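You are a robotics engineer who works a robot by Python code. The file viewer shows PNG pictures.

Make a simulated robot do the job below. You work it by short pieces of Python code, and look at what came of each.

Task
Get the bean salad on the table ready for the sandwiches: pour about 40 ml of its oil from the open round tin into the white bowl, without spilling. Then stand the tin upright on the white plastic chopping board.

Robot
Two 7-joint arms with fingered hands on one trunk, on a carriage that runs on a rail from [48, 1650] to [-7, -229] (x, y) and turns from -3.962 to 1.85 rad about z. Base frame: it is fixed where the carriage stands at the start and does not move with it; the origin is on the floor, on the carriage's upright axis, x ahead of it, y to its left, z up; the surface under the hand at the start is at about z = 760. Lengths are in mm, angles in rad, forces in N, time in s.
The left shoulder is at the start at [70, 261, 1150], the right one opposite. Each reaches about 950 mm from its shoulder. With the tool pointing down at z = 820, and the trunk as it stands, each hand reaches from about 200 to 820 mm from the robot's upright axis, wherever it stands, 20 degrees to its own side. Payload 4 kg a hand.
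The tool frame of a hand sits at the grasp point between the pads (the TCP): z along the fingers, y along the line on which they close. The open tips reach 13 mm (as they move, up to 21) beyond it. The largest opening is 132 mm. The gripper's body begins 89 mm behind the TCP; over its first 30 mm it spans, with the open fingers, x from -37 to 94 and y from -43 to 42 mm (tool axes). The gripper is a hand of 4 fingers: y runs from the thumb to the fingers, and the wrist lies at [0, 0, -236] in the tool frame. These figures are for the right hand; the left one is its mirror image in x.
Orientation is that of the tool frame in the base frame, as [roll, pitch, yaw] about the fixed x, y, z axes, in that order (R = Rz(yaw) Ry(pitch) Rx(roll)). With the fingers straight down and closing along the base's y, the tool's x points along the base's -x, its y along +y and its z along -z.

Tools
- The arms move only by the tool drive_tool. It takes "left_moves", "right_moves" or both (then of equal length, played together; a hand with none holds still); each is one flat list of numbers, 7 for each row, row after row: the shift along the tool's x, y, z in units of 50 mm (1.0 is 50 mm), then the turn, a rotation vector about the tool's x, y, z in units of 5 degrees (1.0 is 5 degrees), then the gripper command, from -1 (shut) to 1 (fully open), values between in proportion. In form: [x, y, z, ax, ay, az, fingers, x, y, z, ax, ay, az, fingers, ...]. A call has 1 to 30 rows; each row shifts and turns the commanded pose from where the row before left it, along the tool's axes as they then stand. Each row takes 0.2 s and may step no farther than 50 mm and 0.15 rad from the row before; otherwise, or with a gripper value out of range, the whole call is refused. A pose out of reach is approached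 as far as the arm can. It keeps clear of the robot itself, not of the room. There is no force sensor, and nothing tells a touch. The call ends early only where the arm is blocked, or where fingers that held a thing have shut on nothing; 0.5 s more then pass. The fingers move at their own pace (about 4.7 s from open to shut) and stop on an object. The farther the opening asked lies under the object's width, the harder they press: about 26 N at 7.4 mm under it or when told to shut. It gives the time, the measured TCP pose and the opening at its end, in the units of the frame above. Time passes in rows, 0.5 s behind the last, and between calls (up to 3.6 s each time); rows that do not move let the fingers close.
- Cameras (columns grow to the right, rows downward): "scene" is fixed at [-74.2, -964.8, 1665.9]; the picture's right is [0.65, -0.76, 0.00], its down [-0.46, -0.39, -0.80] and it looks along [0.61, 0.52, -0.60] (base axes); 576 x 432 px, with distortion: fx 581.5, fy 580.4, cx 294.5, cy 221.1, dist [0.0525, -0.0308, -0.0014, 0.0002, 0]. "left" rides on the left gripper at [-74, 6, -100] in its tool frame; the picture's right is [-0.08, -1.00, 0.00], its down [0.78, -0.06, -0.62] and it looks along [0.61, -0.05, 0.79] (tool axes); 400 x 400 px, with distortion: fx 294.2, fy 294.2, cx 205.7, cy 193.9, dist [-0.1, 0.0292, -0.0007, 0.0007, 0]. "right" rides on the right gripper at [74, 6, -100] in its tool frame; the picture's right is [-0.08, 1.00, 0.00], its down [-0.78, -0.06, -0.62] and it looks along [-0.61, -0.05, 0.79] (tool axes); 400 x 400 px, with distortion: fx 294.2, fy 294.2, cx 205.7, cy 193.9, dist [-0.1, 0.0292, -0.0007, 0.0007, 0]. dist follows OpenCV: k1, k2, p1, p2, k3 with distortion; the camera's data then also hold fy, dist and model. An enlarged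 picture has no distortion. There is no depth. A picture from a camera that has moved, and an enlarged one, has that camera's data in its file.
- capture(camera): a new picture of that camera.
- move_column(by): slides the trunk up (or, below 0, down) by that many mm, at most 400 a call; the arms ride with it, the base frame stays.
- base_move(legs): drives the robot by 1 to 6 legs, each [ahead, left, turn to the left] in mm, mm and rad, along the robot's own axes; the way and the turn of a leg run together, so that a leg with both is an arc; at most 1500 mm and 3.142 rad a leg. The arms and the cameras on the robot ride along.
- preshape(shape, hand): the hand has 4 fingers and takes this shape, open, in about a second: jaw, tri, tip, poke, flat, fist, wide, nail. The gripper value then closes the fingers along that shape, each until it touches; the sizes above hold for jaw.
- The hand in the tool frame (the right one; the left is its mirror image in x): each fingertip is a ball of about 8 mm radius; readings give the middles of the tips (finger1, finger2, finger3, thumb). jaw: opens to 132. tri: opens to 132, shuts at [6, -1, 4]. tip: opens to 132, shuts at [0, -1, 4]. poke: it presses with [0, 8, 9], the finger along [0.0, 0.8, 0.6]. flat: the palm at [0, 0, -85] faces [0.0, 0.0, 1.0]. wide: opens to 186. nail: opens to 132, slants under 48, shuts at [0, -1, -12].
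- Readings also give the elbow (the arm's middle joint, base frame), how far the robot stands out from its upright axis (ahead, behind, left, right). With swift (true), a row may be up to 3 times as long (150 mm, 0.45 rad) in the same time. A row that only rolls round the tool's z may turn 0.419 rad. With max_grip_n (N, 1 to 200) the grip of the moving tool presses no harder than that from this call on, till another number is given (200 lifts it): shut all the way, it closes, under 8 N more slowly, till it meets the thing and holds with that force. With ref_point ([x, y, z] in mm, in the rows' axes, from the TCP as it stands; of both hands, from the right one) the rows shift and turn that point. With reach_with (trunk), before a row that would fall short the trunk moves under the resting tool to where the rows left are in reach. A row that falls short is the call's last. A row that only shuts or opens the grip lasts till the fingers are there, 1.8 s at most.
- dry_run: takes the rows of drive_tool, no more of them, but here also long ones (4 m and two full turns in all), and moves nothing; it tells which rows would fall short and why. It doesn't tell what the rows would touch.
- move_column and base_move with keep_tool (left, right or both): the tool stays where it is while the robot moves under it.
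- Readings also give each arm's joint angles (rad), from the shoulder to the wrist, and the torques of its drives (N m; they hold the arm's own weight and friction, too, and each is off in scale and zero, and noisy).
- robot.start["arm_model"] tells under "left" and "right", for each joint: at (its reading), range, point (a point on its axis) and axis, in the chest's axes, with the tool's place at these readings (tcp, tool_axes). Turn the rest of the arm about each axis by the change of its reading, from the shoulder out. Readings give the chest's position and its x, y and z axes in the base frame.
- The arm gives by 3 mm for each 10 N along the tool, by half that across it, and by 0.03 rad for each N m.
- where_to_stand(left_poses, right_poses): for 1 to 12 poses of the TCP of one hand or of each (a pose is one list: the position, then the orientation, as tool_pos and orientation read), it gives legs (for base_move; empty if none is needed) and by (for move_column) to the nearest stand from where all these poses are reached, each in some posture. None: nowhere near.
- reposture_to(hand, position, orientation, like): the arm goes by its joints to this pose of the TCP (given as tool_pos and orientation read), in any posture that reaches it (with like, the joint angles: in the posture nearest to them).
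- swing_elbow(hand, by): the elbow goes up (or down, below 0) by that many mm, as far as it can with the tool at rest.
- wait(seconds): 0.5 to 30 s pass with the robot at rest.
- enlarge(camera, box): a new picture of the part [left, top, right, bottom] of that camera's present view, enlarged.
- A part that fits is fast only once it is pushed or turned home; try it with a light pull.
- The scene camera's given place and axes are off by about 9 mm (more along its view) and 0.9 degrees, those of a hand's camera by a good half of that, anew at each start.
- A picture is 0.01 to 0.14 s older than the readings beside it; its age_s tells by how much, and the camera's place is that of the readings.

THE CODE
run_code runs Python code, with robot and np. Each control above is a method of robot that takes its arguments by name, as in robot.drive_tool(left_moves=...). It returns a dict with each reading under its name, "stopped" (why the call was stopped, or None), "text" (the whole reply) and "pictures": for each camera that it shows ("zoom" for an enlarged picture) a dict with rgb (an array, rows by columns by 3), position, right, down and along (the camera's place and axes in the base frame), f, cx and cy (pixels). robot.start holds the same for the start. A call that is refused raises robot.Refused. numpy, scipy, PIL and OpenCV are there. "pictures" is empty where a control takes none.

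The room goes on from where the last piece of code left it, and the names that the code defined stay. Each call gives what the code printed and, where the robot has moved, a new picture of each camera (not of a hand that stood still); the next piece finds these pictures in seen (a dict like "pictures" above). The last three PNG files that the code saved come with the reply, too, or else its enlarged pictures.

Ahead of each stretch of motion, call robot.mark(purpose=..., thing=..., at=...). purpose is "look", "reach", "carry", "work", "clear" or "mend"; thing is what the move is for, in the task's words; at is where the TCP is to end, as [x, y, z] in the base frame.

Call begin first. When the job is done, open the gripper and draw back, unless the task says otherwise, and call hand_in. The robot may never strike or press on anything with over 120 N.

Request:
begin()

```text
The code runs in /workdir/runs/start0.
time: 0.0
left_tool_pos: [557.0, -36.6, 1152.1]
left_orientation: [3.14, -0.001, 3.141]
left_finger_gap: 131.7
left_shape: jaw
left_fingertips: [[-23.1, 73.9, 4.9], [0.9, 73.4, 4.8], [22.8, 74.5, 4.9], [-0.5, -75.7, 4.3]]
left_joint angles: [1.843, 0.024, -1.276, 0.99, -1.497, 1.969, -0.55]
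left_joint torques: [22.81, 3.19, 7.2, -1.4, 0.51, 0.07, -0.08]
left_elbow: [424.7, 238.5, 1255.6]
right_tool_pos: [379.7, -426.4, 1071.3]
right_orientation: [-3.141, 0.0, 3.14]
right_finger_gap: 131.9
right_shape: jaw
right_fingertips: [[22.9, 74.1, 5.0], [0.1, 74.4, 4.7], [-22.5, 74.1, 4.9], [-0.2, -74.9, 4.0]]
right_joint angles: [-0.005, 1.939, 0.199, 1.991, -1.157, 1.587, 2.033]
right_joint torques: [12.64, 20.03, 10.86, -2.53, 0.69, 0.13, 0.0]
right_elbow: [100.4, -604.6, 1288.9]
trunk travel left (down, up): [-628.0, 312.0]
robot x, y, heading: [2.1, -2.4, 0.001]
stands out: [666.0, 218.0, 1864.0, 687.0]
chest position: [-0.9, 0.5, 1150.1]
chest axes: [[1.0, 0.0, 0.0], [0.0, 1.0, 0.0], [0.0, 0.0, 1.0]]
at 0 s; pictures: scene, right, left
```

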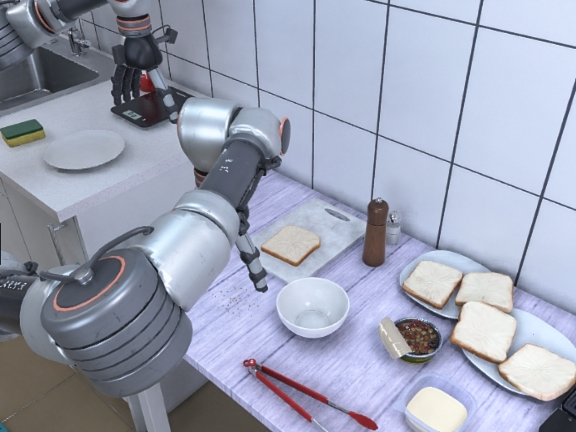

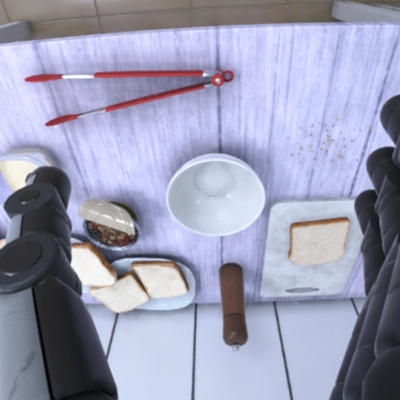

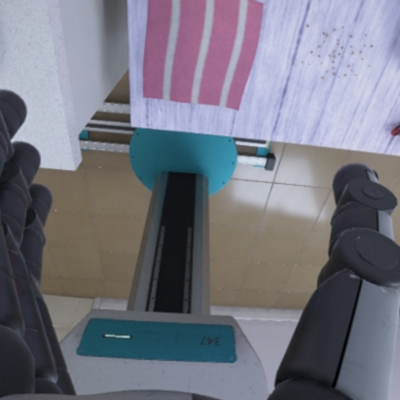

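```python
from PIL import Image
import cv2, json
S=robot.start
print(S.keys())
for k,v in S['pictures'].items():
    print(k,{a:b for a,b in v.items() if a!='rgb'})
print(S['arm_model'])
z1=robot.enlarge(camera='scene',box=[360,290,460,380]);Image.fromarray(z1['pictures']['zoom']['rgb']).save('a.png')
print(z1['text'], {a:b for a,b in z1['pictures']['zoom'].items() if a!='rgb'}, z1['pictures']['zoom']['rgb'].shape)
z2=robot.enlarge(camera='right',box=[65,180,155,270]);Image.fromarray(z2['pictures']['zoom']['rgb']).save('b.png')
z3=robot.enlarge(camera='scene',box=[230,170,490,400]);Image.fromarray(z3['pictures']['zoom']['rgb']).save('c.png')
```

```text
dict_keys(['stopped', 'text', 'time', 'left_tool_pos', 'left_orientation', 'left_finger_gap', 'left_shape', 'left_fingertips', 'left_joint angles', 'left_joint torques', 'left_elbow', 'right_tool_pos', 'right_orientation', 'right_finger_gap', 'right_shape', 'right_fingertips', 'right_joint angles', 'right_joint torques', 'right_elbow', 'trunk travel left (down, up)', 'robot x, y, heading', 'stands out', 'chest position', 'chest axes', 'pictures', 'arm_model'])
scene {'position': array([ -74.2, -964.8, 1665.9]), 'right': array([ 0.6465, -0.7629,  0.    ]), 'down': array([-0.459 , -0.389 , -0.7987]), 'along': array([ 0.6094,  0.5164, -0.6017]), 'f': 581.5, 'cx': 294.5, 'cy': 221.1, 'fy': 580.4, 'dist': array([ 0.0525, -0.0308, -0.0014,  0.0002,  0.    ]), 'model': 'radial', 'age_s': 0.037}
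right {'position': array([ 307.6, -420.7, 1169.7]), 'right': array([ 7.830e-02,  9.969e-01, -8.000e-04]), 'down': array([ 0.7851, -0.0612,  0.6163]), 'along': array([ 0.6143, -0.0489, -0.7875]), 'f': 294.2, 'cx': 205.7, 'cy': 193.9, 'fy': 294.2, 'dist': array([-0.1   ,  0.0292, -0.0007,  0.0007,  0.    ]), 'model': 'radial', 'age_s': 0.043}
left {'position': array([ 631.2,  -30.8, 1253.6]), 'right': array([ 0.0781, -0.997 ,  0.001 ]), 'down': array([-0.7839, -0.0607,  0.6179]), 'along': array([-0.616 , -0.049 , -0.7863]), 'f': 294.2, 'cx': 205.7, 'cy': 193.9, 'fy': 294.2, 'dist': array([-0.1   ,  0.0292, -0.0007,  0.0007,  0.    ]), 'model': 'radial', 'age_s': 0.031}
{'left': {'at': [1.84254, 0.02496, -1.27514, 0.98978, -1.49819, 1.96856, -0.5503], 'range': [[-1.15192, 2.96706], [-0.40143, 2.56563], [-2.56563, 2.56563], [0.03491, 2.51327], [-2.86234, 2.86234], [-2.00713, 2.00713], [-3.00197, 3.00197]], 'point': [[70.0, 187.9, 0.0], [70.0, 261.0, 0.0], [177.7, 263.8, 30.0], [427.1, 240.3, 108.9], [504.3, 174.3, 152.0], [557.5, -36.1, 239.0], [557.5, -36.1, 184.0]], 'axis': [[0.0, -1.0, 0.0], [-0.2683, 0.0, 0.9633], [-0.963, -0.0249, -0.2682], [0.2637, -0.2912, -0.9196], [-0.4825, 0.7857, -0.3871], [0.8522, 0.5232, -0.0002], [0.0003, -0.0001, 1.0]], 'slides': [False, False, False, False, False, False, False], 'tcp': [557.4, -36.0, 2.6], 'tool_axes': [[-1.0, -0.0003, 0.0003], [-0.0003, 1.0, 0.0001], [-0.0003, 0.0001, -1.0]]}, 'right': {'at': [-0.00593, 1.93924, 0.19844, 1.9916, -1.15733, 1.58616, 2.03296], 'range': [[-1.15192, 2.96706], [-0.40143, 2.56563], [-2.56563, 2.56563], [0.03491, 2.51327], [-2.86234, 2.86234], [-2.00713, 2.00713], [-3.00197, 3.00197]], 'point': [[70.0, -188.0, 0.0], [70.0, -261.1, 0.0], [70.2, -365.3, 40.2], [101.5, -606.4, 139.7], [208.8, -585.1, 153.9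], [381.0, -426.9, 157.4], [381.0, -426.9, 102.4]], 'axis': [[0.0, -1.0, 0.0], [-1.0, 0.0, 0.0059], [0.0021, -0.9329, 0.3601], [-0.1917, 0.353, 0.9158], [0.895, 0.4458, 0.0155], [-0.4459, 0.8951, 0.0005], [-0.0001, 0.0004, -1.0]], 'slides': [False, False, False, False, False, False, False], 'tcp': [381.0, -426.8, -78.9], 'tool_axes': [[-1.0, 0.0001, 0.0001], [0.0001, 1.0, 0.0004], [-0.0001, 0.0004, -1.0]]}}
4.84 times; it has an f, cx and cy of its own {'position': array([ -74.2, -964.8, 1665.9]), 'right': array([ 0.6465, -0.7629,  0.    ]), 'down': array([-0.459 , -0.389 , -0.7987]), 'along': array([ 0.6094,  0.5164, -0.6017]), 'f': 2814.8, 'cx': -268.7, 'cy': -333.1, 'age_s': 0.037} (435, 576, 3)
at 0 s; pictures: a.png, b.png, c.png
```

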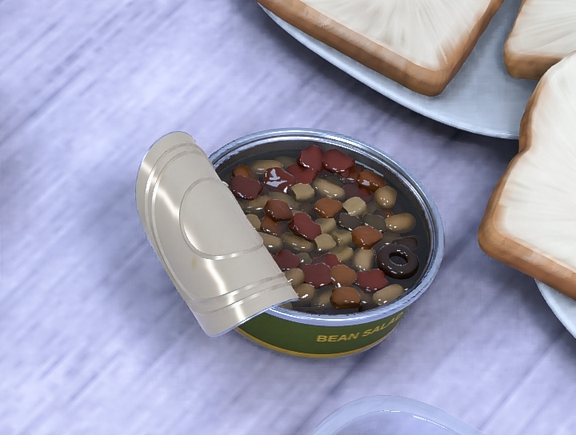

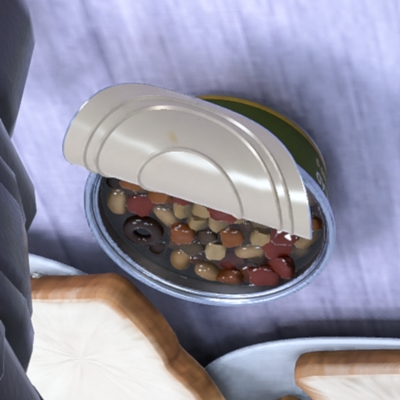

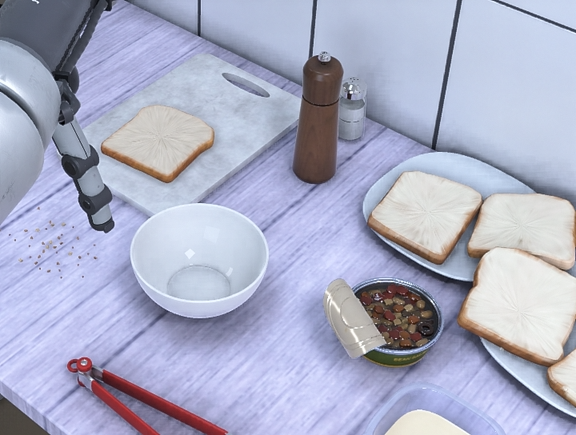

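```python
def zoom(cam,box,name=None,scale=1):
    z=robot.enlarge(camera=cam,box=box)['pictures']['zoom']
    if name:
        im=Image.fromarray(z['rgb'])
        if scale!=1: im=im.resize((int(im.width*scale),int(im.height*scale)),Image.LANCZOS)
        im.save(name)
    return z
Zs=zoom('scene',[370,303,454,375],'a.png',2)
Zr=zoom('right',[72,188,146,262],'b.png',2)
Zb=zoom('right',[155,140,275,260],'c.png',2)
for z in (Zs,Zr,Zb): print({a:b for a,b in z.items() if a!='rgb'}, z['rgb'].shape)
```

```text
{'position': array([ -74.2, -964.8, 1665.9]), 'right': array([ 0.6465, -0.7629,  0.    ]), 'down': array([-0.459 , -0.389 , -0.7987]), 'along': array([ 0.6094,  0.5164, -0.6017]), 'f': 3521.7, 'cx': -420.7, 'cy': -495.6, 'age_s': 0.037} (435, 576, 3)
{'position': array([ 307.6, -420.7, 1169.7]), 'right': array([ 7.830e-02,  9.969e-01, -8.000e-04]), 'down': array([ 0.7851, -0.0612,  0.6163]), 'along': array([ 0.6143, -0.0489, -0.7875]), 'f': 1521.0, 'cx': 710.0, 'cy': 34.5, 'age_s': 0.043} (400, 400, 3)
{'position': array([ 307.6, -420.7, 1169.7]), 'right': array([ 7.830e-02,  9.969e-01, -8.000e-04]), 'down': array([ 0.7851, -0.0612,  0.6163]), 'along': array([ 0.6143, -0.0489, -0.7875]), 'f': 971.3, 'cx': 168.8, 'cy': 179.3, 'age_s': 0.043} (400, 400, 3)
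at 0 s; pictures: a.png, b.png, c.png
```

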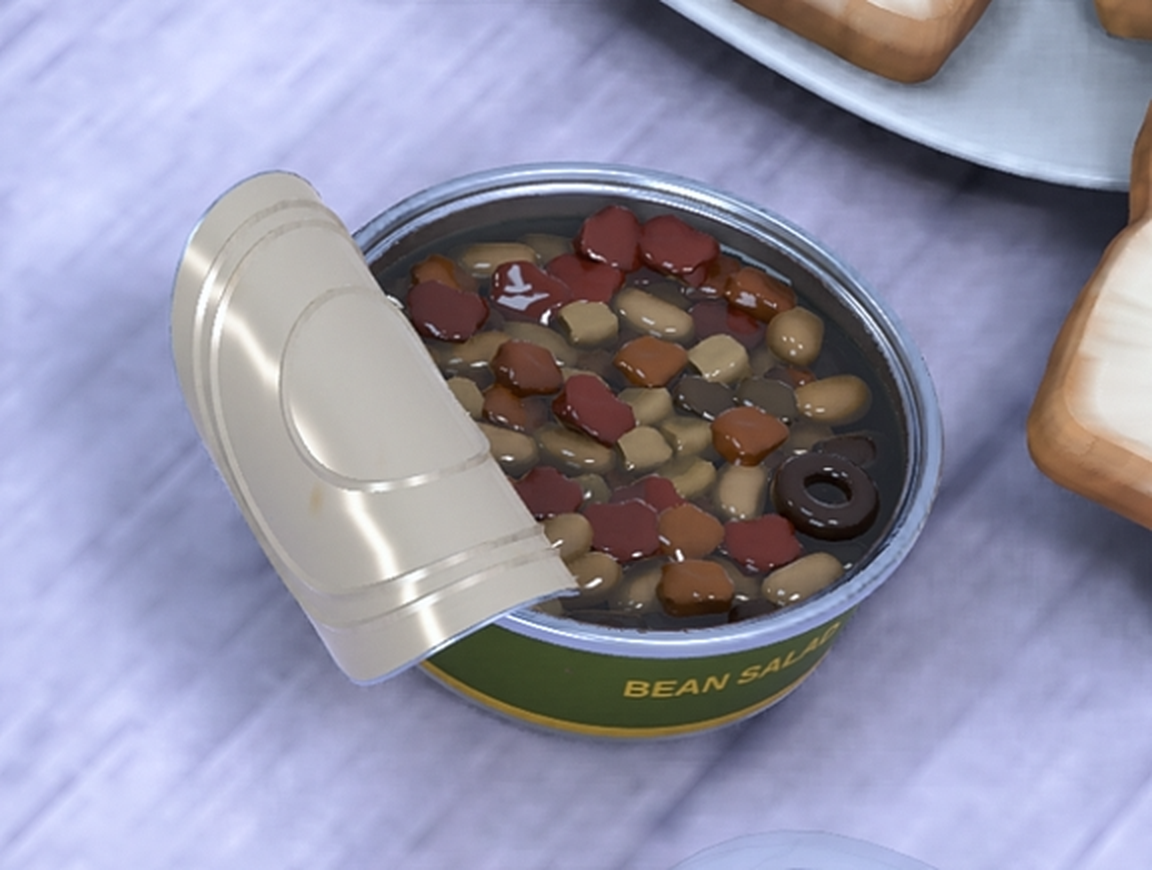

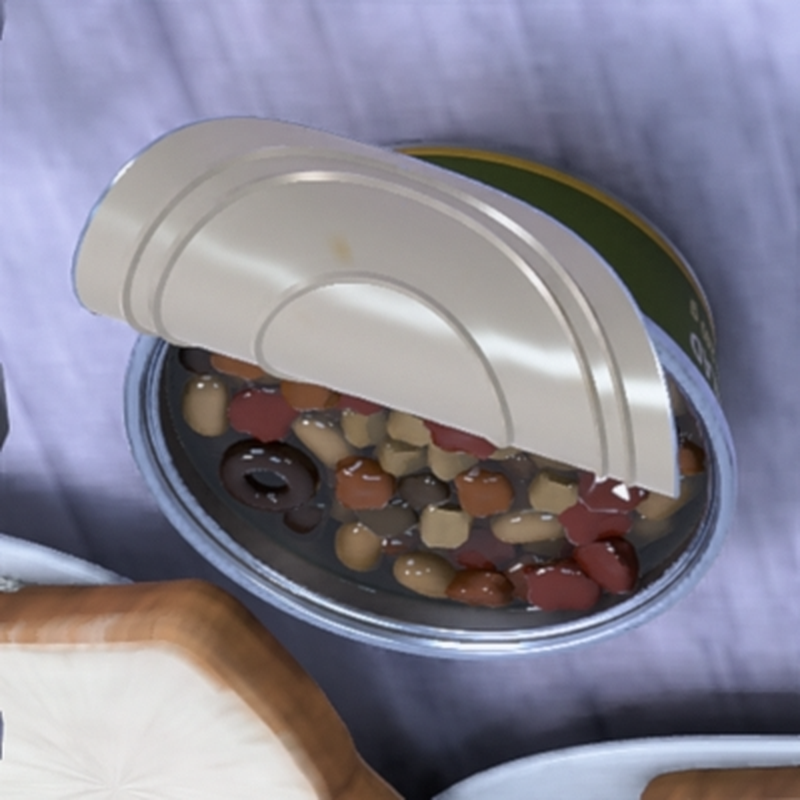

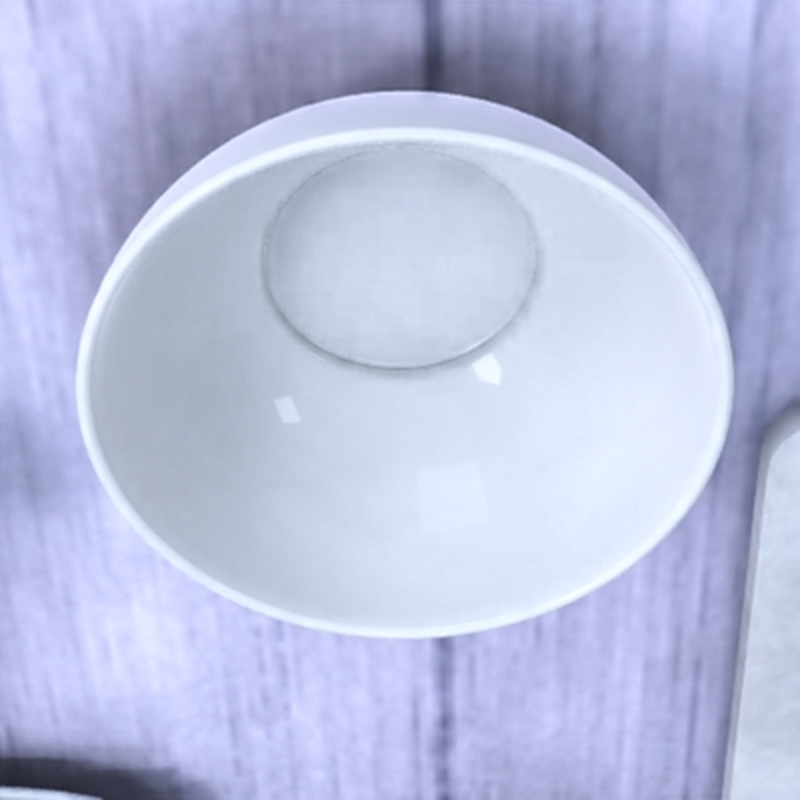

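```python
from scipy.optimize import least_squares
from scipy.spatial.transform import Rotation as Rot
def ray(p,u,v,s=1):
    u=(u+.5)/s-.5; v=(v+.5)/s-.5
    if 'dist' in p and p['dist'] is not None:
        K=np.array([[p['f'],0,p['cx']],[0,p.get('fy',p['f']),p['cy']],[0,0,1]])
        x,y=cv2.undistortPoints(np.array([[[u,v]]],float),K,np.array(p['dist']))[0,0]
    else:
        x=(u-p['cx'])/p['f'];y=(v-p['cy'])/p['f']
    d=p['right']*x+p['down']*y+p['along']
    return np.array(p['position'],float),d/np.linalg.norm(d)
def onz(p,u,v,z,s=1):
    o,d=ray(p,u,v,s);return o+d*(z-o[2])/d[2]
def proj(p,P,s=1):
    P=np.atleast_2d(P)-p['position']
    c=np.stack([P@p['right'],P@p['down'],P@p['along']],1)
    if 'dist' in p and p['dist'] is not None:
        K=np.array([[p['f'],0,p['cx']],[0,p.get('fy',p['f']),p['cy']],[0,0,1]])
        uv=cv2.projectPoints(c,np.zeros(3),np.zeros(3),K,np.array(p['dist']))[0][:,0]
    else: uv=c[:,:2]/c[:,2:]*p['f']+[p['cx'],p['cy']]
    return (uv+.5)*s-.5
def tri(*rays):
    A=np.zeros((3,3));b=np.zeros(3)
    for o,d in rays:
        M=np.eye(3)-np.outer(d,d);A+=M;b+=M@o
    P=np.linalg.solve(A,b)
    return P.round(1),[round(float(np.linalg.norm(np.cross(P-o,d))),1) for o,d in rays]
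np.set_printoptions(suppress=True,precision=3,linewidth=160)
for n,a,b in [('olive',(826,486),(268,478)),('orange',(750,432),(364,485)),('orange2',(651,358),(484,492)),('cube',(719,355),(445,528)),('spot',(318,497),(340,247)),('red',(610,232),(606,567))]:
    print(n,tri(ray(Zs,*a,2),ray(Zr,*b,2)))
def circ(P):
    P=np.array(P)[:,:2]
    f=lambda q:np.linalg.norm(P-q[:2],axis=1)-q[2]
    r=least_squares(f,[*P.mean(0),40]);return r.x.round(1),round(float(np.abs(r.fun).max()),2)
rs=[(354,234),(420,190),(500,168),(580,162),(680,176),(770,211),(860,276),(920,352),(943,440),(925,525),(870,596),(790,637),(700,657),(600,655),(520,636)]
rr=[(137,337),(123,400),(138,475),(190,551),(260,606),(350,643),(460,659),(560,648),(650,611),(715,548),(738,470),(722,400),(680,343)]
for z in (785,790,795,800,805,810):
    print(z,circ([onz(Zs,*q,z,2) for q in rs]),circ([onz(Zr,*q,z,2) for q in rr]))
Zsb=zoom('scene',[265,268,360,345],'a.png',2)
Zsc=zoom('scene',[240,185,400,295],'b.png',2)
Zrc=zoom('right',[245,185,375,315],'c.png',2)
```

```text
olive (array([ 701.6, -668.5,  768.8]), [0.9, 0.9])
orange (array([ 706.2, -652.1,  766.8]), [0.4, 0.4])
orange2 (array([ 710.7, -630.5,  765.7]), [0.4, 0.4])
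cube (array([ 717.5, -639.6,  767.5]), [0.1, 0.1])
spot (array([ 617.5, -619.4,  803.2]), [1.0, 1.0])
red (array([ 729.4, -611.2,  768.4]), [0.0, 0.0])
785 (array([ 682.2, -637.7,   53.7]), 0.78) (array([ 681. , -627.4,   54.3]), 1.89)
790 (array([ 677.9, -639.5,   53.3]), 0.78) (array([ 676.2, -624.7,   53.6]), 1.87)
795 (array([ 673.6, -641.4,   53. ]), 0.77) (array([ 671.3, -622.1,   52.9]), 1.84)
800 (array([ 669.3, -643.2,   52.7]), 0.77) (array([ 666.5, -619.4,   52.2]), 1.82)
805 (array([ 665. , -645.1,   52.4]), 0.76) (array([ 661.6, -616.7,   51.5]), 1.79)
810 (array([ 660.7, -647. ,   52.1]), 0.76) (array([ 656.8, -614. ,   50.8]), 1.77)
at 0 s; pictures: a.png, b.png, c.png
```

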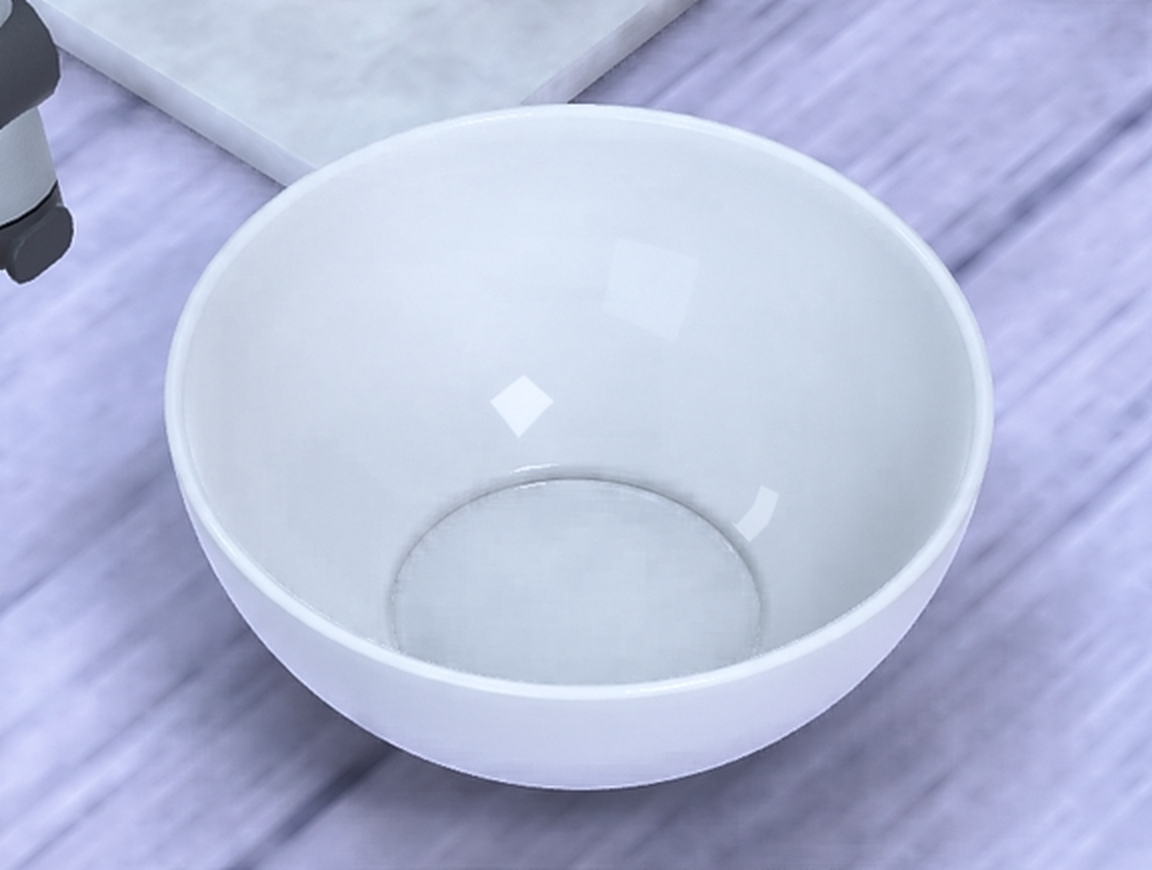

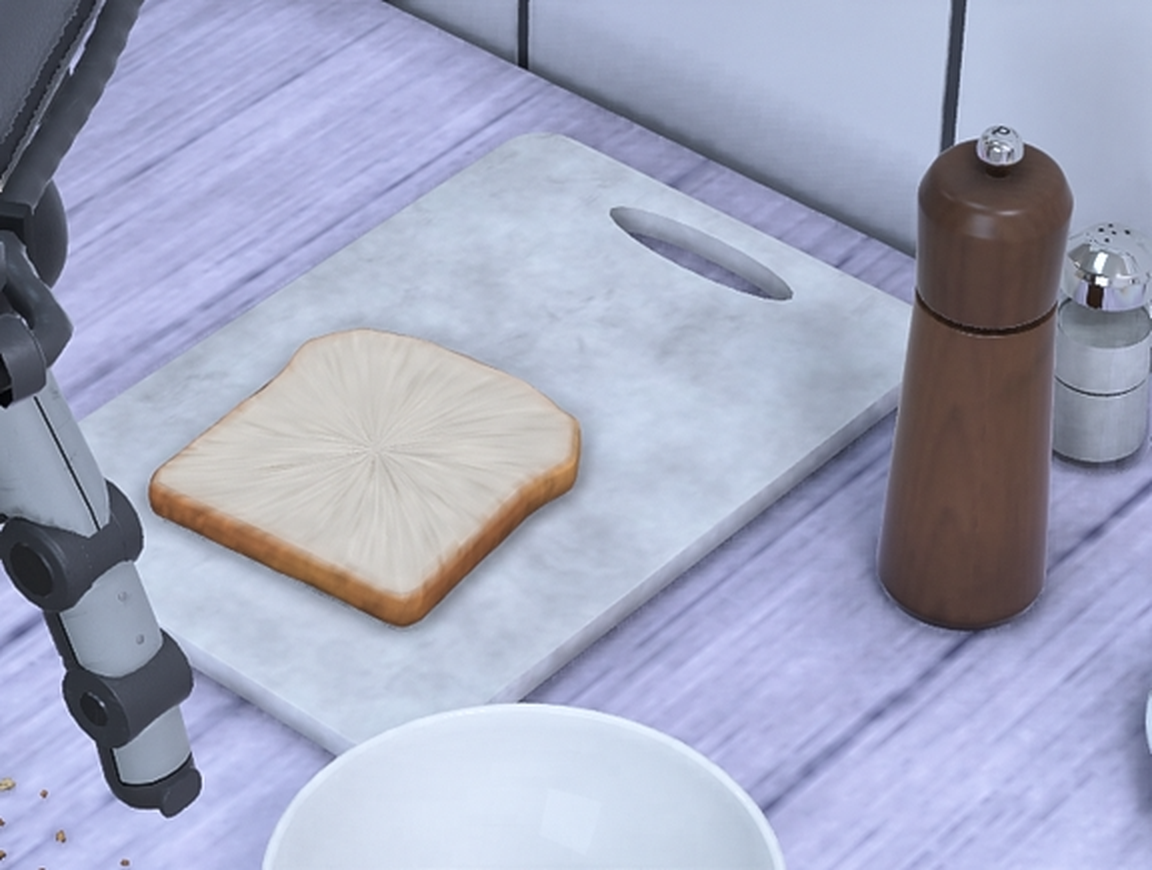

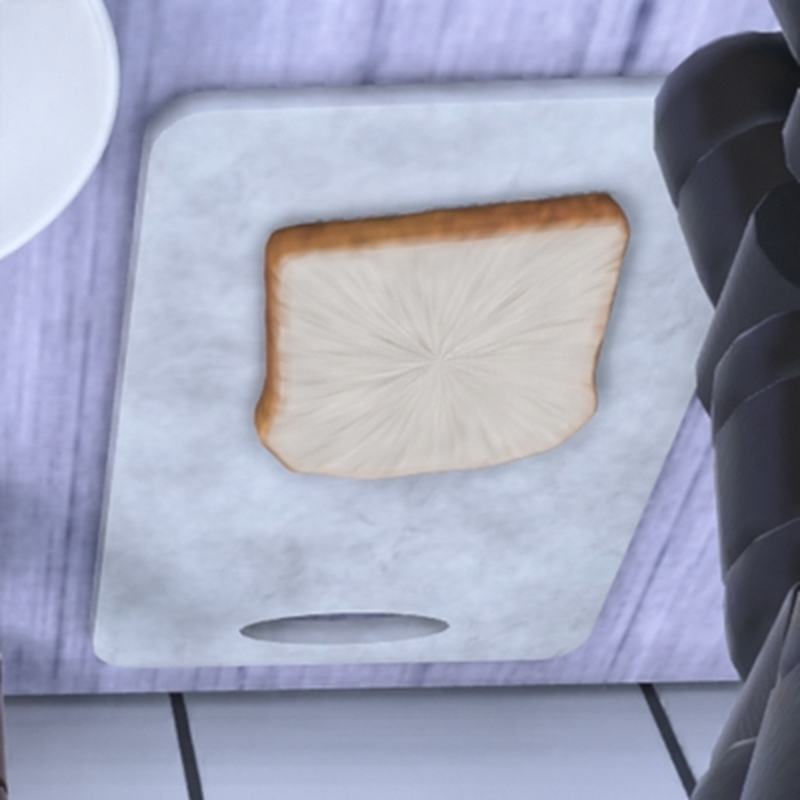

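```python
for n,a,b in [('breadc',(374,448),(438,360)),('slotL',(610,212),(449,626)),('slotR',(793,294),(239,631)),('tile',(523,68),(645,685))]:
    print(n,tri(ray(Zsc,*a,2),ray(Zrc,*b,2)))
bs=[(164,400),(190,296),(286,187),(400,129),(570,103),(720,121),(850,174),(950,268),(994,400),(975,500)]
br=[(76,390),(100,488),(170,570),(270,619),(400,638),(520,623),(620,574),(700,490),(734,380),(712,285),(95,295)]
for z in (790,800,810,820,830):
    print(z,circ([onz(Zsb,*q,z,2) for q in bs]),circ([onz(Zb,*q,z,2) for q in br]))
fs=[(391,605),(410,548),(470,500),(570,478),(670,496),(735,540),(763,605)]
fr=[(263,255),(290,325),(340,357),(400,368),(470,351),(520,310),(539,255),(505,185),(300,183)]
for z in (730,740,750,760,770):
    print(z,circ([onz(Zsb,*q,z,2) for q in fs]),circ([onz(Zb,*q,z,2) for q in fr]))
Zs4=zoom('scene',[195,270,315,390],'a.png',2)
Zr4=zoom('right',[280,105,370,195],'b.png',2)
Zl4=zoom('left',[295,5,385,95],'c.png',2)
```

```text
breadc (array([ 802.6, -213.3,  735.6]), [4.4, 4.4])
slotL (array([ 972.4, -184.5,  735.1]), [7.4, 7.4])
slotR (array([ 971.7, -272.3,  735.9]), [4.7, 4.7])
tile (array([1040.5,  -84.8,  725.1]), [9.4, 9.4])
790 (array([ 621.5, -426.3,   77.5]), 0.68) (array([ 621.4, -429.1,   83.2]), 0.62)
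800 (array([ 613.6, -432.5,   76.6]), 0.67) (array([ 613.2, -428.9,   81. ]), 0.61)
810 (array([ 605.6, -438.6,   75.7]), 0.66) (array([ 604.9, -428.7,   78.8]), 0.59)
820 (array([ 597.7, -444.8,   74.9]), 0.65) (array([ 596.6, -428.4,   76.6]), 0.58)
830 (array([ 589.8, -450.9,   74. ]), 0.64) (array([ 588.4, -428.2,   74.4]), 0.56)
730 (array([ 620.5, -427.7,   36.1]), 0.4) (array([ 617.7, -428.1,   37.7]), 0.52)
740 (array([ 613.1, -433.5,   35.7]), 0.4) (array([ 610.7, -428. ,   36.9]), 0.51)
750 (array([ 605.7, -439.2,   35.3]), 0.39) (array([ 603.6, -427.8,   36. ]), 0.5)
760 (array([ 598.3, -444.9,   34.9]), 0.39) (array([ 596.6, -427.6,   35.2]), 0.48)
770 (array([ 590.9, -450.7,   34.5]), 0.38) (array([ 589.5, -427.5,   34.3]), 0.47)
at 0 s; pictures: a.png, b.png, c.png
```

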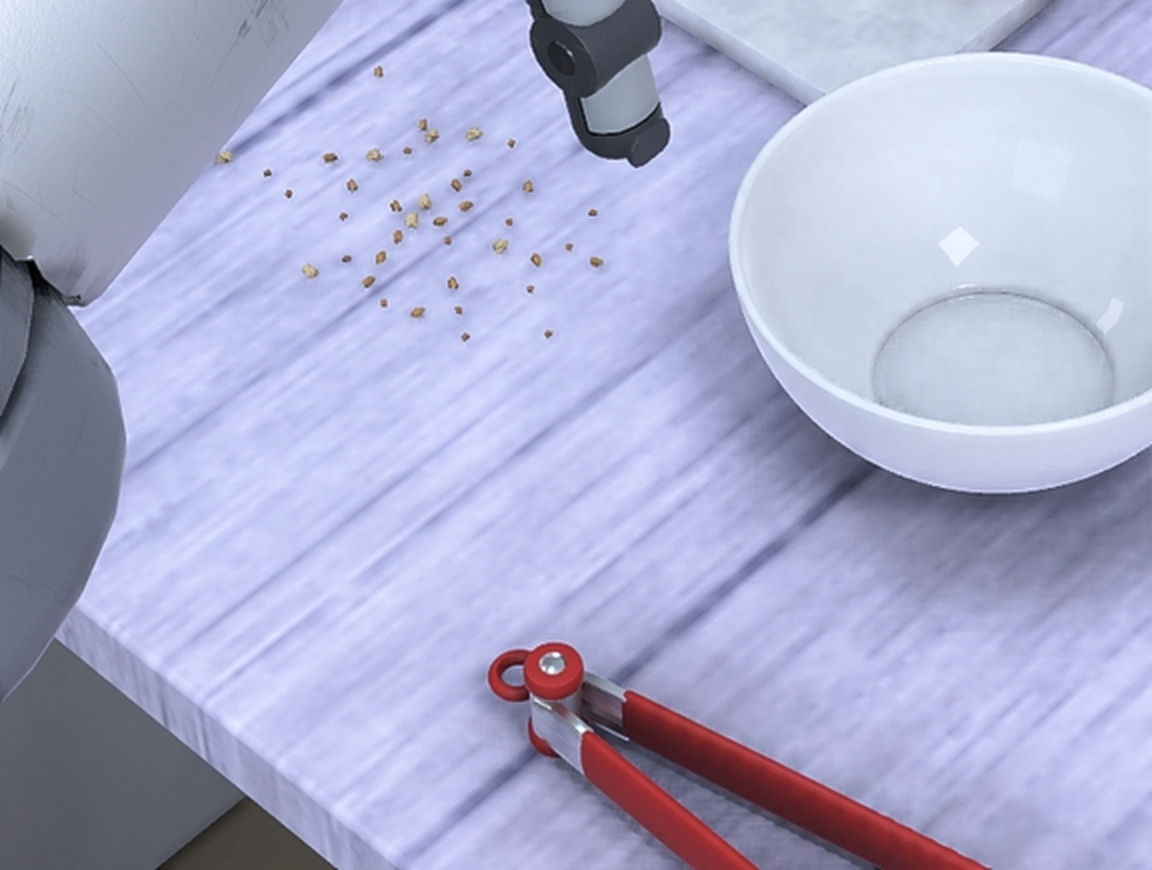

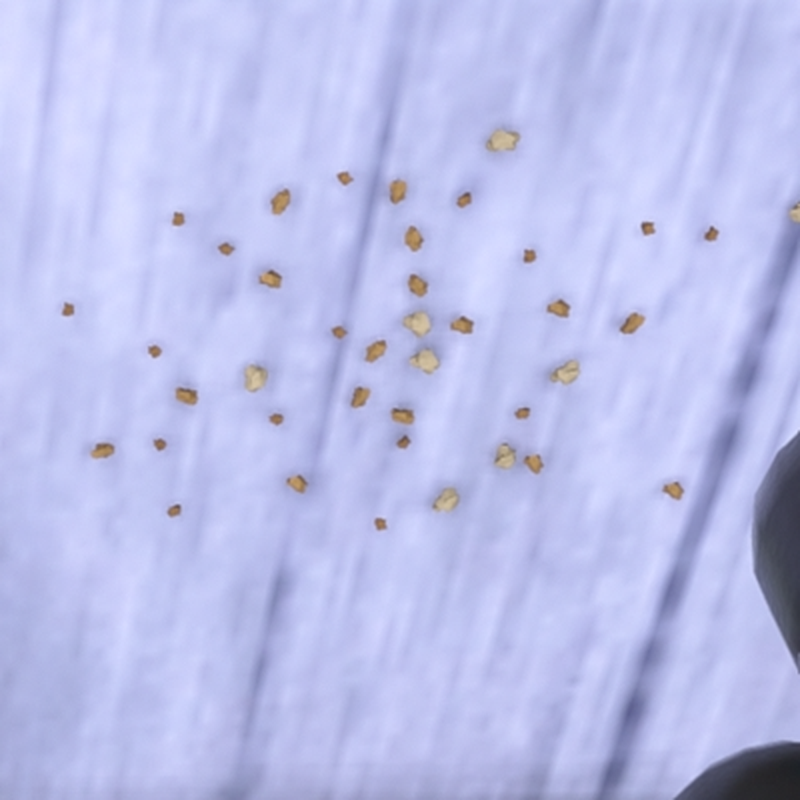

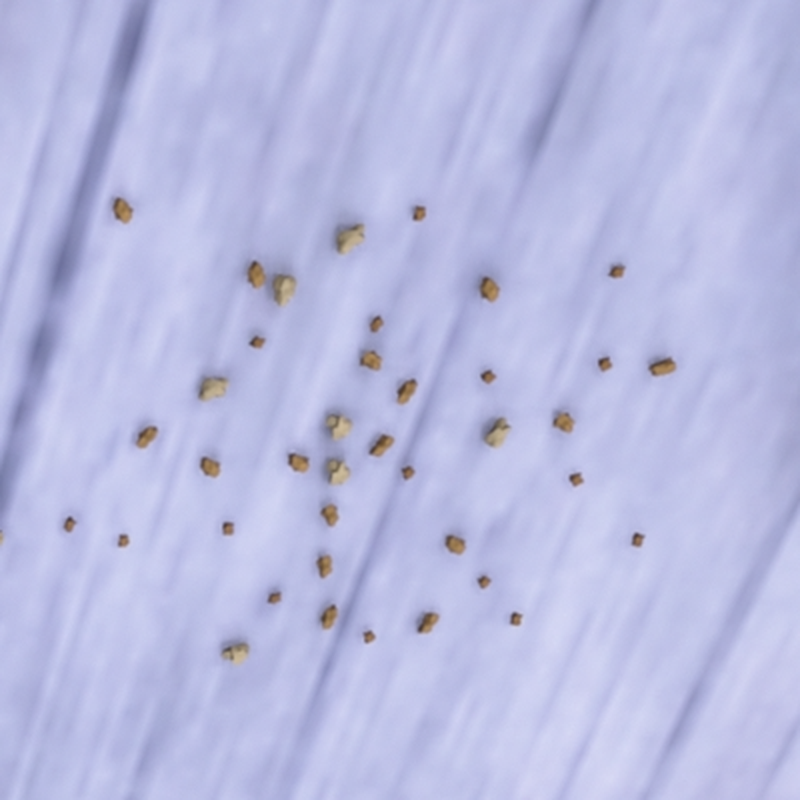

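```python
cr=[((309,271),(503,140),(235,653)),((548,334),(68,309),(638,539)),((596,262),(103,450),(663,366)),((378,72),(673,490),(122,209)),((511,143),(380,523),(419,213)),((267,173),(711,234),(69,523)),((465,337),(178,218),(516,619)),((592,213),(174,510),(617,271))]
for a,b,c in cr:
    A,B,C=ray(Zs4,*a,2),ray(Zr4,*b,2),ray(Zl4,*c,2)
    print(tri(A,B),tri(A,C),tri(B,C))
Zs5=zoom('scene',[90,40,200,140],'a.png',2)
Zs6=zoom('scene',[230,330,400,432],'b.png',2)
Zr6=zoom('right',[15,0,245,230],'c.png',3)
def Rm(o): return Rot.from_euler('xyz',o).as_matrix()
for h,Z in (('left',Zs5),('right',Zs4)):
    T=np.array(S[h+'_fingertips'])@Rm(S[h+'_orientation']).T+S[h+'_tool_pos']
    print(T,proj(Z,T,2))
```

```text
(array([ 535.5, -210.5,  695.7]), [5.4, 5.4]) (array([ 505.1, -246.7,  744.6]), [5.8, 5.8]) (array([ 502.7, -237. ,  757. ]), [1.4, 1.4])
(array([ 559.5, -296.7,  706.5]), [3.2, 3.2]) (array([ 533. , -321. ,  744.9]), [5.1, 5.1]) (array([ 530.4, -310.3,  756.2]), [1.3, 1.3])
(array([ 595.4, -284.5,  702.9]), [2.2, 2.2]) (array([ 564. , -311.8,  745. ]), [4.9, 4.9]) (array([ 560.9, -301. ,  757.1]), [1.4, 1.4])
(array([ 641.6, -135.3,  662.8]), [2.2, 2.2]) (array([ 582. , -198.8,  743.1]), [5.2, 5.2]) (array([ 578.2, -189.8,  757.8]), [1.5, 1.5])
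(array([ 628.9, -214.1,  687.2]), [1.7, 1.7]) (array([ 585.6, -254.9,  743.6]), [5.0, 5.0]) (array([ 581.9, -244.9,  757. ]), [1.4, 1.4])
(array([ 569.2, -153.3,  678. ]), [5.3, 5.3]) (array([ 527.1, -204.9,  743.3]), [5.7, 5.7]) (array([ 524.2, -195.8,  756.8]), [1.7, 1.7])
(array([ 542.3, -276.2,  704.7]), [4.1, 4.1]) (array([ 516.1, -302.6,  744.8]), [5.4, 5.4]) (array([ 513.6, -292.2,  756.2]), [1.4, 1.4])
(array([ 613.8, -265.8,  699.2]), [1.7, 1.7]) (array([ 579.1, -296.1,  744.2]), [4.8, 4.8]) (array([ 575.8, -285.6,  756.8]), [1.3, 1.3])
[[ 580.139   37.294 1147.295]
 [ 556.139   36.808 1147.418]
 [ 534.239   37.921 1147.341]
 [ 557.451 -112.293 1147.679]] [[461.248 433.102]
 [380.355 465.572]
 [300.954 494.806]
 [792.514 646.81 ]]
[[ 356.918 -352.267 1066.256]
 [ 379.718 -352.003 1066.556]
 [ 402.318 -352.339 1066.356]
 [ 379.781 -501.303 1067.344]] [[  15.132 -163.153]
 [  91.873 -213.837]
 [ 167.754 -259.891]
 [ 573.2     75.652]]
at 0 s; pictures: a.png, b.png, c.png
```

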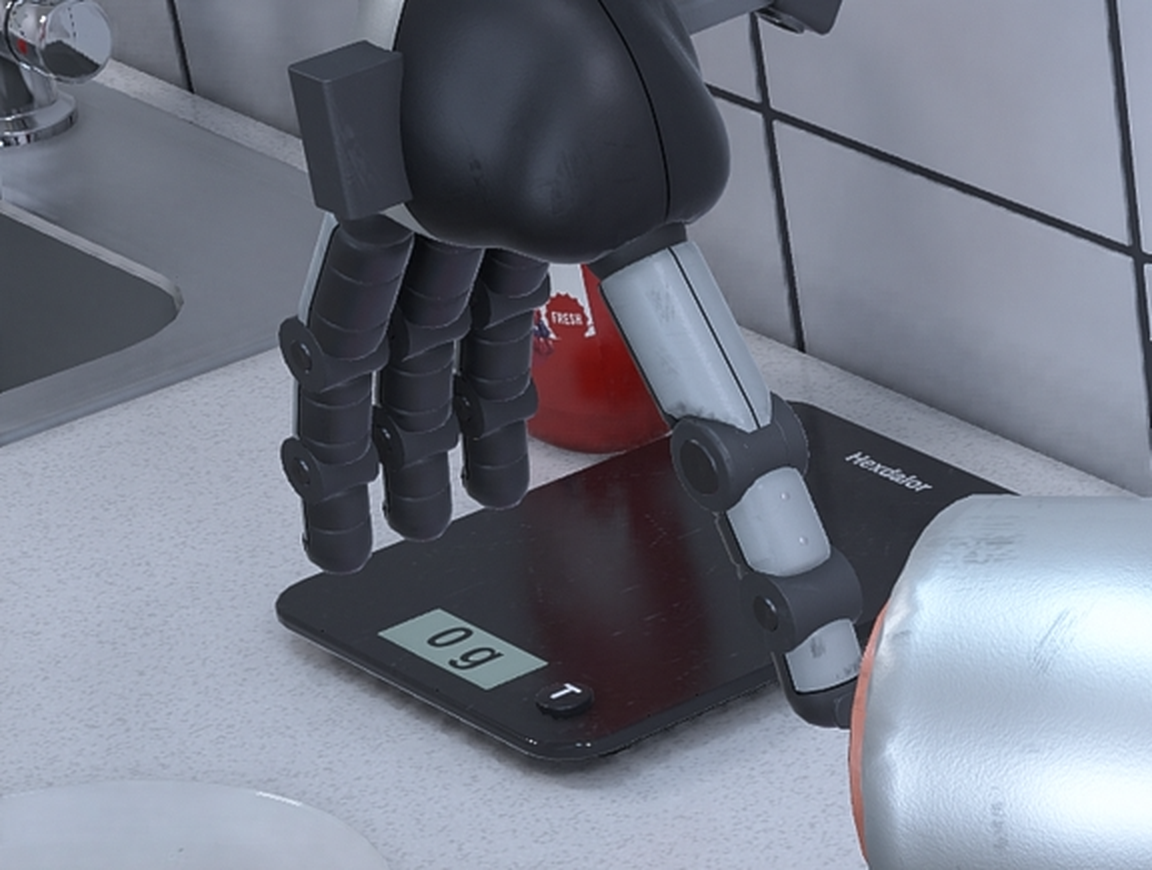

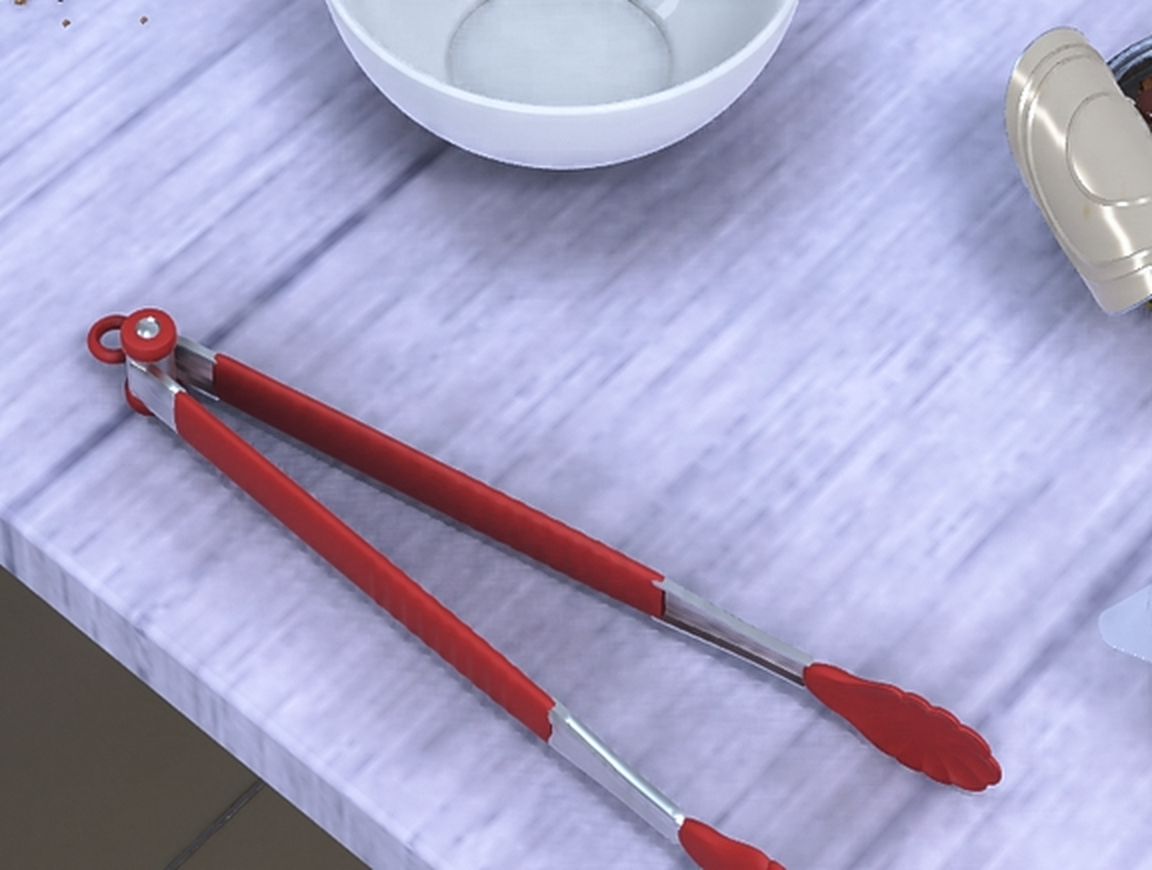

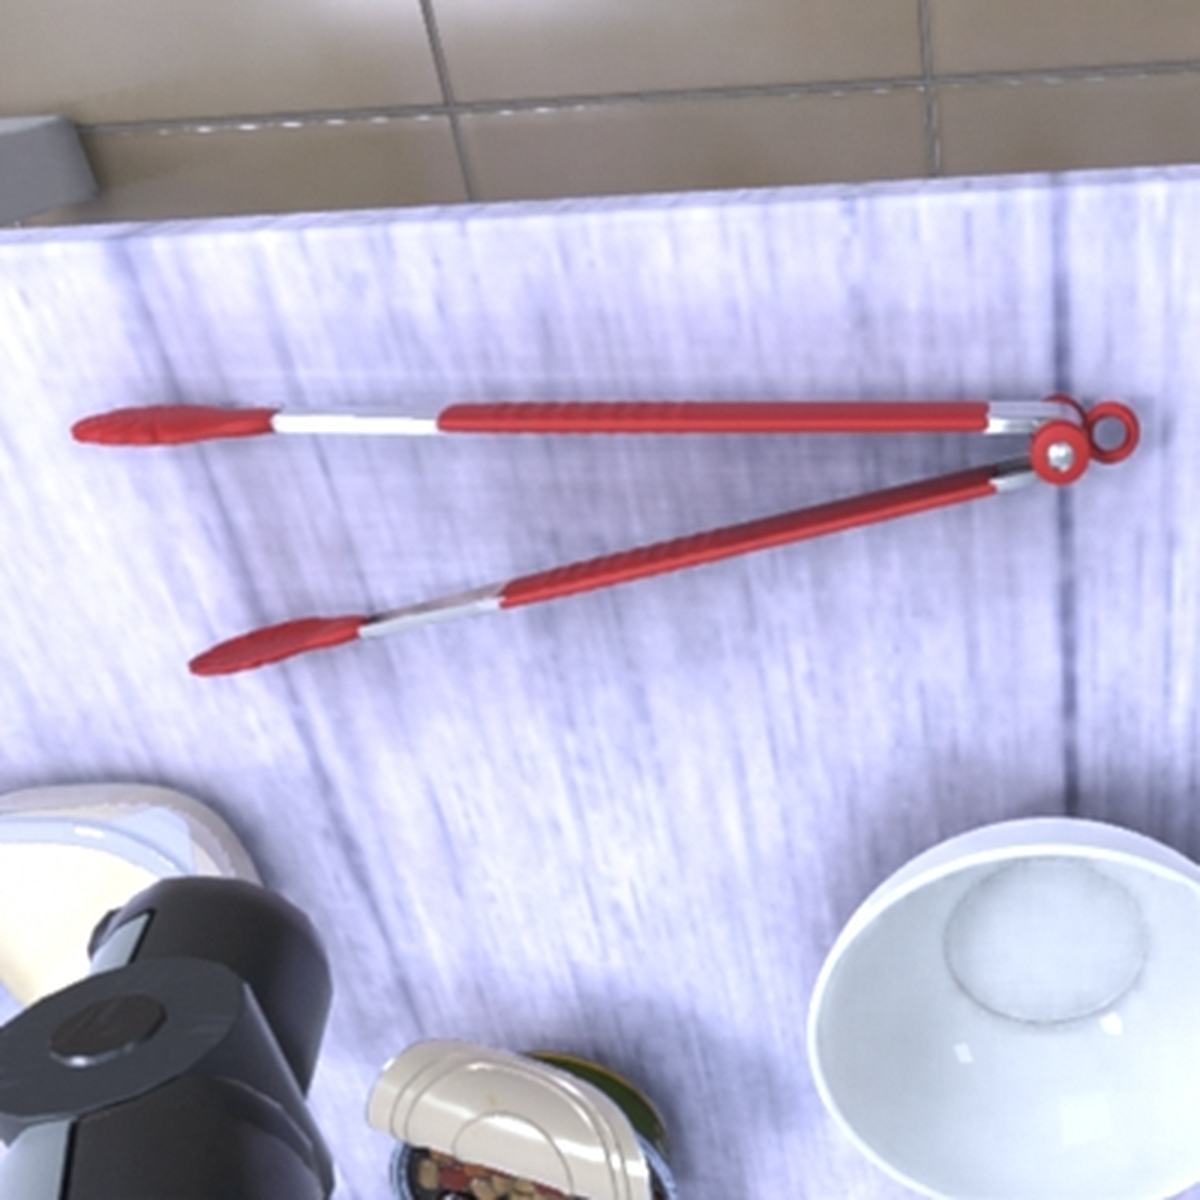

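```python
obs={} # name -> list of (cam, pic, u,v,s, sigma)
def add(n,cam,p,uv,s=2,sig=2.5): obs.setdefault(n,[]).append((cam,p,uv,s,sig))
for n,a,b in [('olive',(826,486),(268,478)),('orange',(750,432),(364,485)),('orange2',(651,358),(484,492)),('cube',(719,355),(445,528)),('spot',(318,497),(340,247)),('red',(610,232),(606,567))]:
    add(n,'scene',Zs,a,sig=4);add(n,'right',Zr,b,sig=4)
for n,a,b in [('breadc',(374,448),(438,360)),('slotL',(610,212),(449,626)),('slotR',(793,294),(239,631)),('tile',(523,68),(645,685))]:
    add(n,'scene',Zsc,a,sig=3);add(n,'right',Zrc,b,sig=3)
for i,(a,b,c) in enumerate(cr):
    add(f'cr{i}','scene',Zs4,a);add(f'cr{i}','right',Zr4,b);add(f'cr{i}','left',Zl4,c)
add('rivet','scene',Zs6,(148,327));add('rivet','right',Zr6,(1060,456),3)
add('tg1','scene',Zs6,(657,583),sig=4);add('tg1','right',Zr6,(502,603),3,sig=4)
add('tg2','scene',Zs6,(553,708),sig=4);add('tg2','right',Zr6,(440,425),3,sig=4)
TL=np.array(S['left_fingertips'])@Rm(S['left_orientation']).T+S['left_tool_pos']
TR=np.array(S['right_fingertips'])@Rm(S['right_orientation']).T+S['right_tool_pos']
ctrl=[('scene',Zs5,(497,477),2,5,TL[0]),('scene',Zs5,(419,509),2,5,TL[1]),('scene',Zs5,(339,541),2,5,TL[2]),('scene',Zs4,(618,125),2,8,TR[3])]
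CAL={'scene':np.zeros(6),'right':np.zeros(6),'left':np.zeros(6)}
def fix(p,cam,cal=None):
    c=(cal or CAL)[cam]
    M=np.stack([p['right'],p['down'],p['along']],1)
    M2=M@Rot.from_rotvec(c[3:]).as_matrix()
    q=dict(p);q['position']=np.array(p['position'])+M@c[:3];q['right'],q['down'],q['along']=M2.T
    return q
def bundle(verbose=True):
    global PT,TZ
    names=list(obs)
    P0=[tri(*[ray(fix(p,cam),*uv,s) for cam,p,uv,s,sig in obs[n]])[0] for n in names]
    def res(x):
        cal={'scene':x[:6],'right':x[6:12],'left':x[12:18]};tz=x[18];P=x[19:].reshape(-1,3)
        r=[x[:3]/[5,5,8],x[3:6]/0.01,x[6:9]/3,x[9:12]/0.0055,x[12:15]/3,x[15:18]/0.0055,[(tz-760)/6]]
        for n,X in zip(names,P):
            for cam,p,uv,s,sig in obs[n]: r.append((proj(fix(p,cam,cal),X,s)[0]-uv)/sig)
            if n.startswith('cr'): r.append([(X[2]-tz-1)/0.7])
            if n=='tile': r.append([(X[2]-tz)/4])
        for cam,p,uv,s,sig,X in ctrl: r.append((proj(fix(p,cam,cal),X,s)[0]-uv)/sig)
        return np.concatenate(r)
    x0=np.concatenate([CAL['scene'],CAL['right'],CAL['left'],[758],np.ravel(P0)])
    r=least_squares(res,x0,x_scale='jac',loss='soft_l1',f_scale=2)
    x=r.x;CAL.update(scene=x[:6],right=x[6:12],left=x[12:18]);TZ=x[18]
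    sd=np.sqrt(np.diag(np.linalg.inv(r.jac.T@r.jac)))
    PT=dict(zip(names,x[19:].reshape(-1,3)))
    print('cost',r.cost,'tz',TZ,sd[18],CAL)
    if verbose:
        for n,s_ in zip(names,sd[19:].reshape(-1,3)): print(n,PT[n].round(1),s_.round(1))
bundle()
for z in (790,795,800,805,810):
    print(z,circ([onz(fix(Zs,'scene'),*q,z,2) for q in rs]),circ([onz(fix(Zr,'right'),*q,z,2) for q in rr]))
for z in (815,820,825,830):
    print(z,circ([onz(fix(Zsb,'scene'),*q,z,2) for q in bs]),circ([onz(fix(Zb,'right'),*q,z,2) for q in br]))
for z in (755,760,765,770):
    print(z,circ([onz(fix(Zsb,'scene'),*q,z,2) for q in fs]),circ([onz(fix(Zb,'right'),*q,z,2) for q in fr]))
```

```text
cost 5.8179607233017565 tz 757.9280401595968 3.017707586575482 {'scene': array([-2.562, -2.646,  6.751,  0.005, -0.008,  0.007]), 'right': array([ 0.086,  2.647,  1.938, -0.   , -0.005, -0.003]), 'left': array([ 1.176,  0.592,  0.086, -0.001,  0.003,  0.   ])}
olive [ 683.9 -658.2  790.6] [3.1 2.9 3.6]
orange [ 687.7 -642.4  789.2] [3.1 2.8 3.6]
orange2 [ 691.5 -621.6  788.9] [3.1 2.7 3.6]
cube [ 698.3 -630.3  790.3] [3.1 2.8 3.6]
spot [ 602.6 -610.6  824.3] [2.6 2.5 3.2]
red [ 708.9 -603.   792.1] [3.1 2.7 3.6]
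breadc [ 753.4 -237.4  785.9] [4.8 3.2 5. ]
slotL [ 927.2 -202.   772.1] [6.4 3.7 5.4]
slotR [ 928.6 -283.7  771.1] [5.8 3.1 5. ]
tile [ 997.3 -104.5  758.6] [6.3 3.9 4.6]
cr0 [ 503.5 -240.   759. ] [2.1 2.1 3. ]
cr1 [ 531.  -313.   758.8] [2.2 2.  3.1]
cr2 [ 561.4 -303.7  759.1] [2.3 2.  3.1]
cr3 [ 578.7 -193.   759.1] [2.3 2.2 3. ]
cr4 [ 582.3 -247.9  758.9] [2.3 2.1 3. ]
cr5 [ 524.9 -199.   758.7] [2.1 2.2 3. ]
cr6 [ 514.3 -295.   758.8] [2.2 2.  3.1]
cr7 [ 576.1 -288.3  758.9] [2.3 2.  3.1]
rivet [ 426.1 -417.3  788.8] [2.2 2.1 3.3]
tg1 [ 455.8 -575.8  781. ] [2.5 2.5 3.6]
tg2 [ 408.2 -578.4  780.4] [2.4 2.5 3.5]
790 (array([ 678.3, -621.9,   53.5]), 0.82) (array([ 680.5, -628. ,   53.9]), 2.02)
795 (array([ 674. , -623.8,   53.2]), 0.81) (array([ 675.6, -625.3,   53.2]), 2.0)
800 (array([ 669.8, -625.8,   52.9]), 0.81) (array([ 670.7, -622.6,   52.5]), 1.97)
805 (array([ 665.5, -627.7,   52.6]), 0.8) (array([ 665.9, -619.9,   51.8]), 1.94)
810 (array([ 661.2, -629.6,   52.3]), 0.8) (array([ 661. , -617.1,   51.1]), 1.92)
815 (array([ 603.9, -423. ,   75.6]), 0.44) (array([ 604.2, -431.1,   77.8]), 0.71)
820 (array([ 600. , -426.1,   75.2]), 0.44) (array([ 600. , -430.9,   76.7]), 0.7)
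825 (array([ 596. , -429.3,   74.7]), 0.44) (array([ 595.9, -430.8,   75.6]), 0.69)
830 (array([ 592. , -432.4,   74.3]), 0.44) (array([ 591.8, -430.6,   74.5]), 0.68)
755 (array([ 604.1, -422.8,   35.1]), 0.33) (array([ 603.4, -430.4,   35.6]), 0.5)
760 (array([ 600.4, -425.7,   35. ]), 0.33) (array([ 599.9, -430.3,   35.2]), 0.5)
765 (array([ 596.6, -428.7,   34.8]), 0.33) (array([ 596.4, -430.2,   34.7]), 0.49)
770 (array([ 592.9, -431.6,   34.6]), 0.32) (array([ 592.9, -430.1,   34.3]), 0.48)
at 0 s; pictures: none, as the robot has not moved
```

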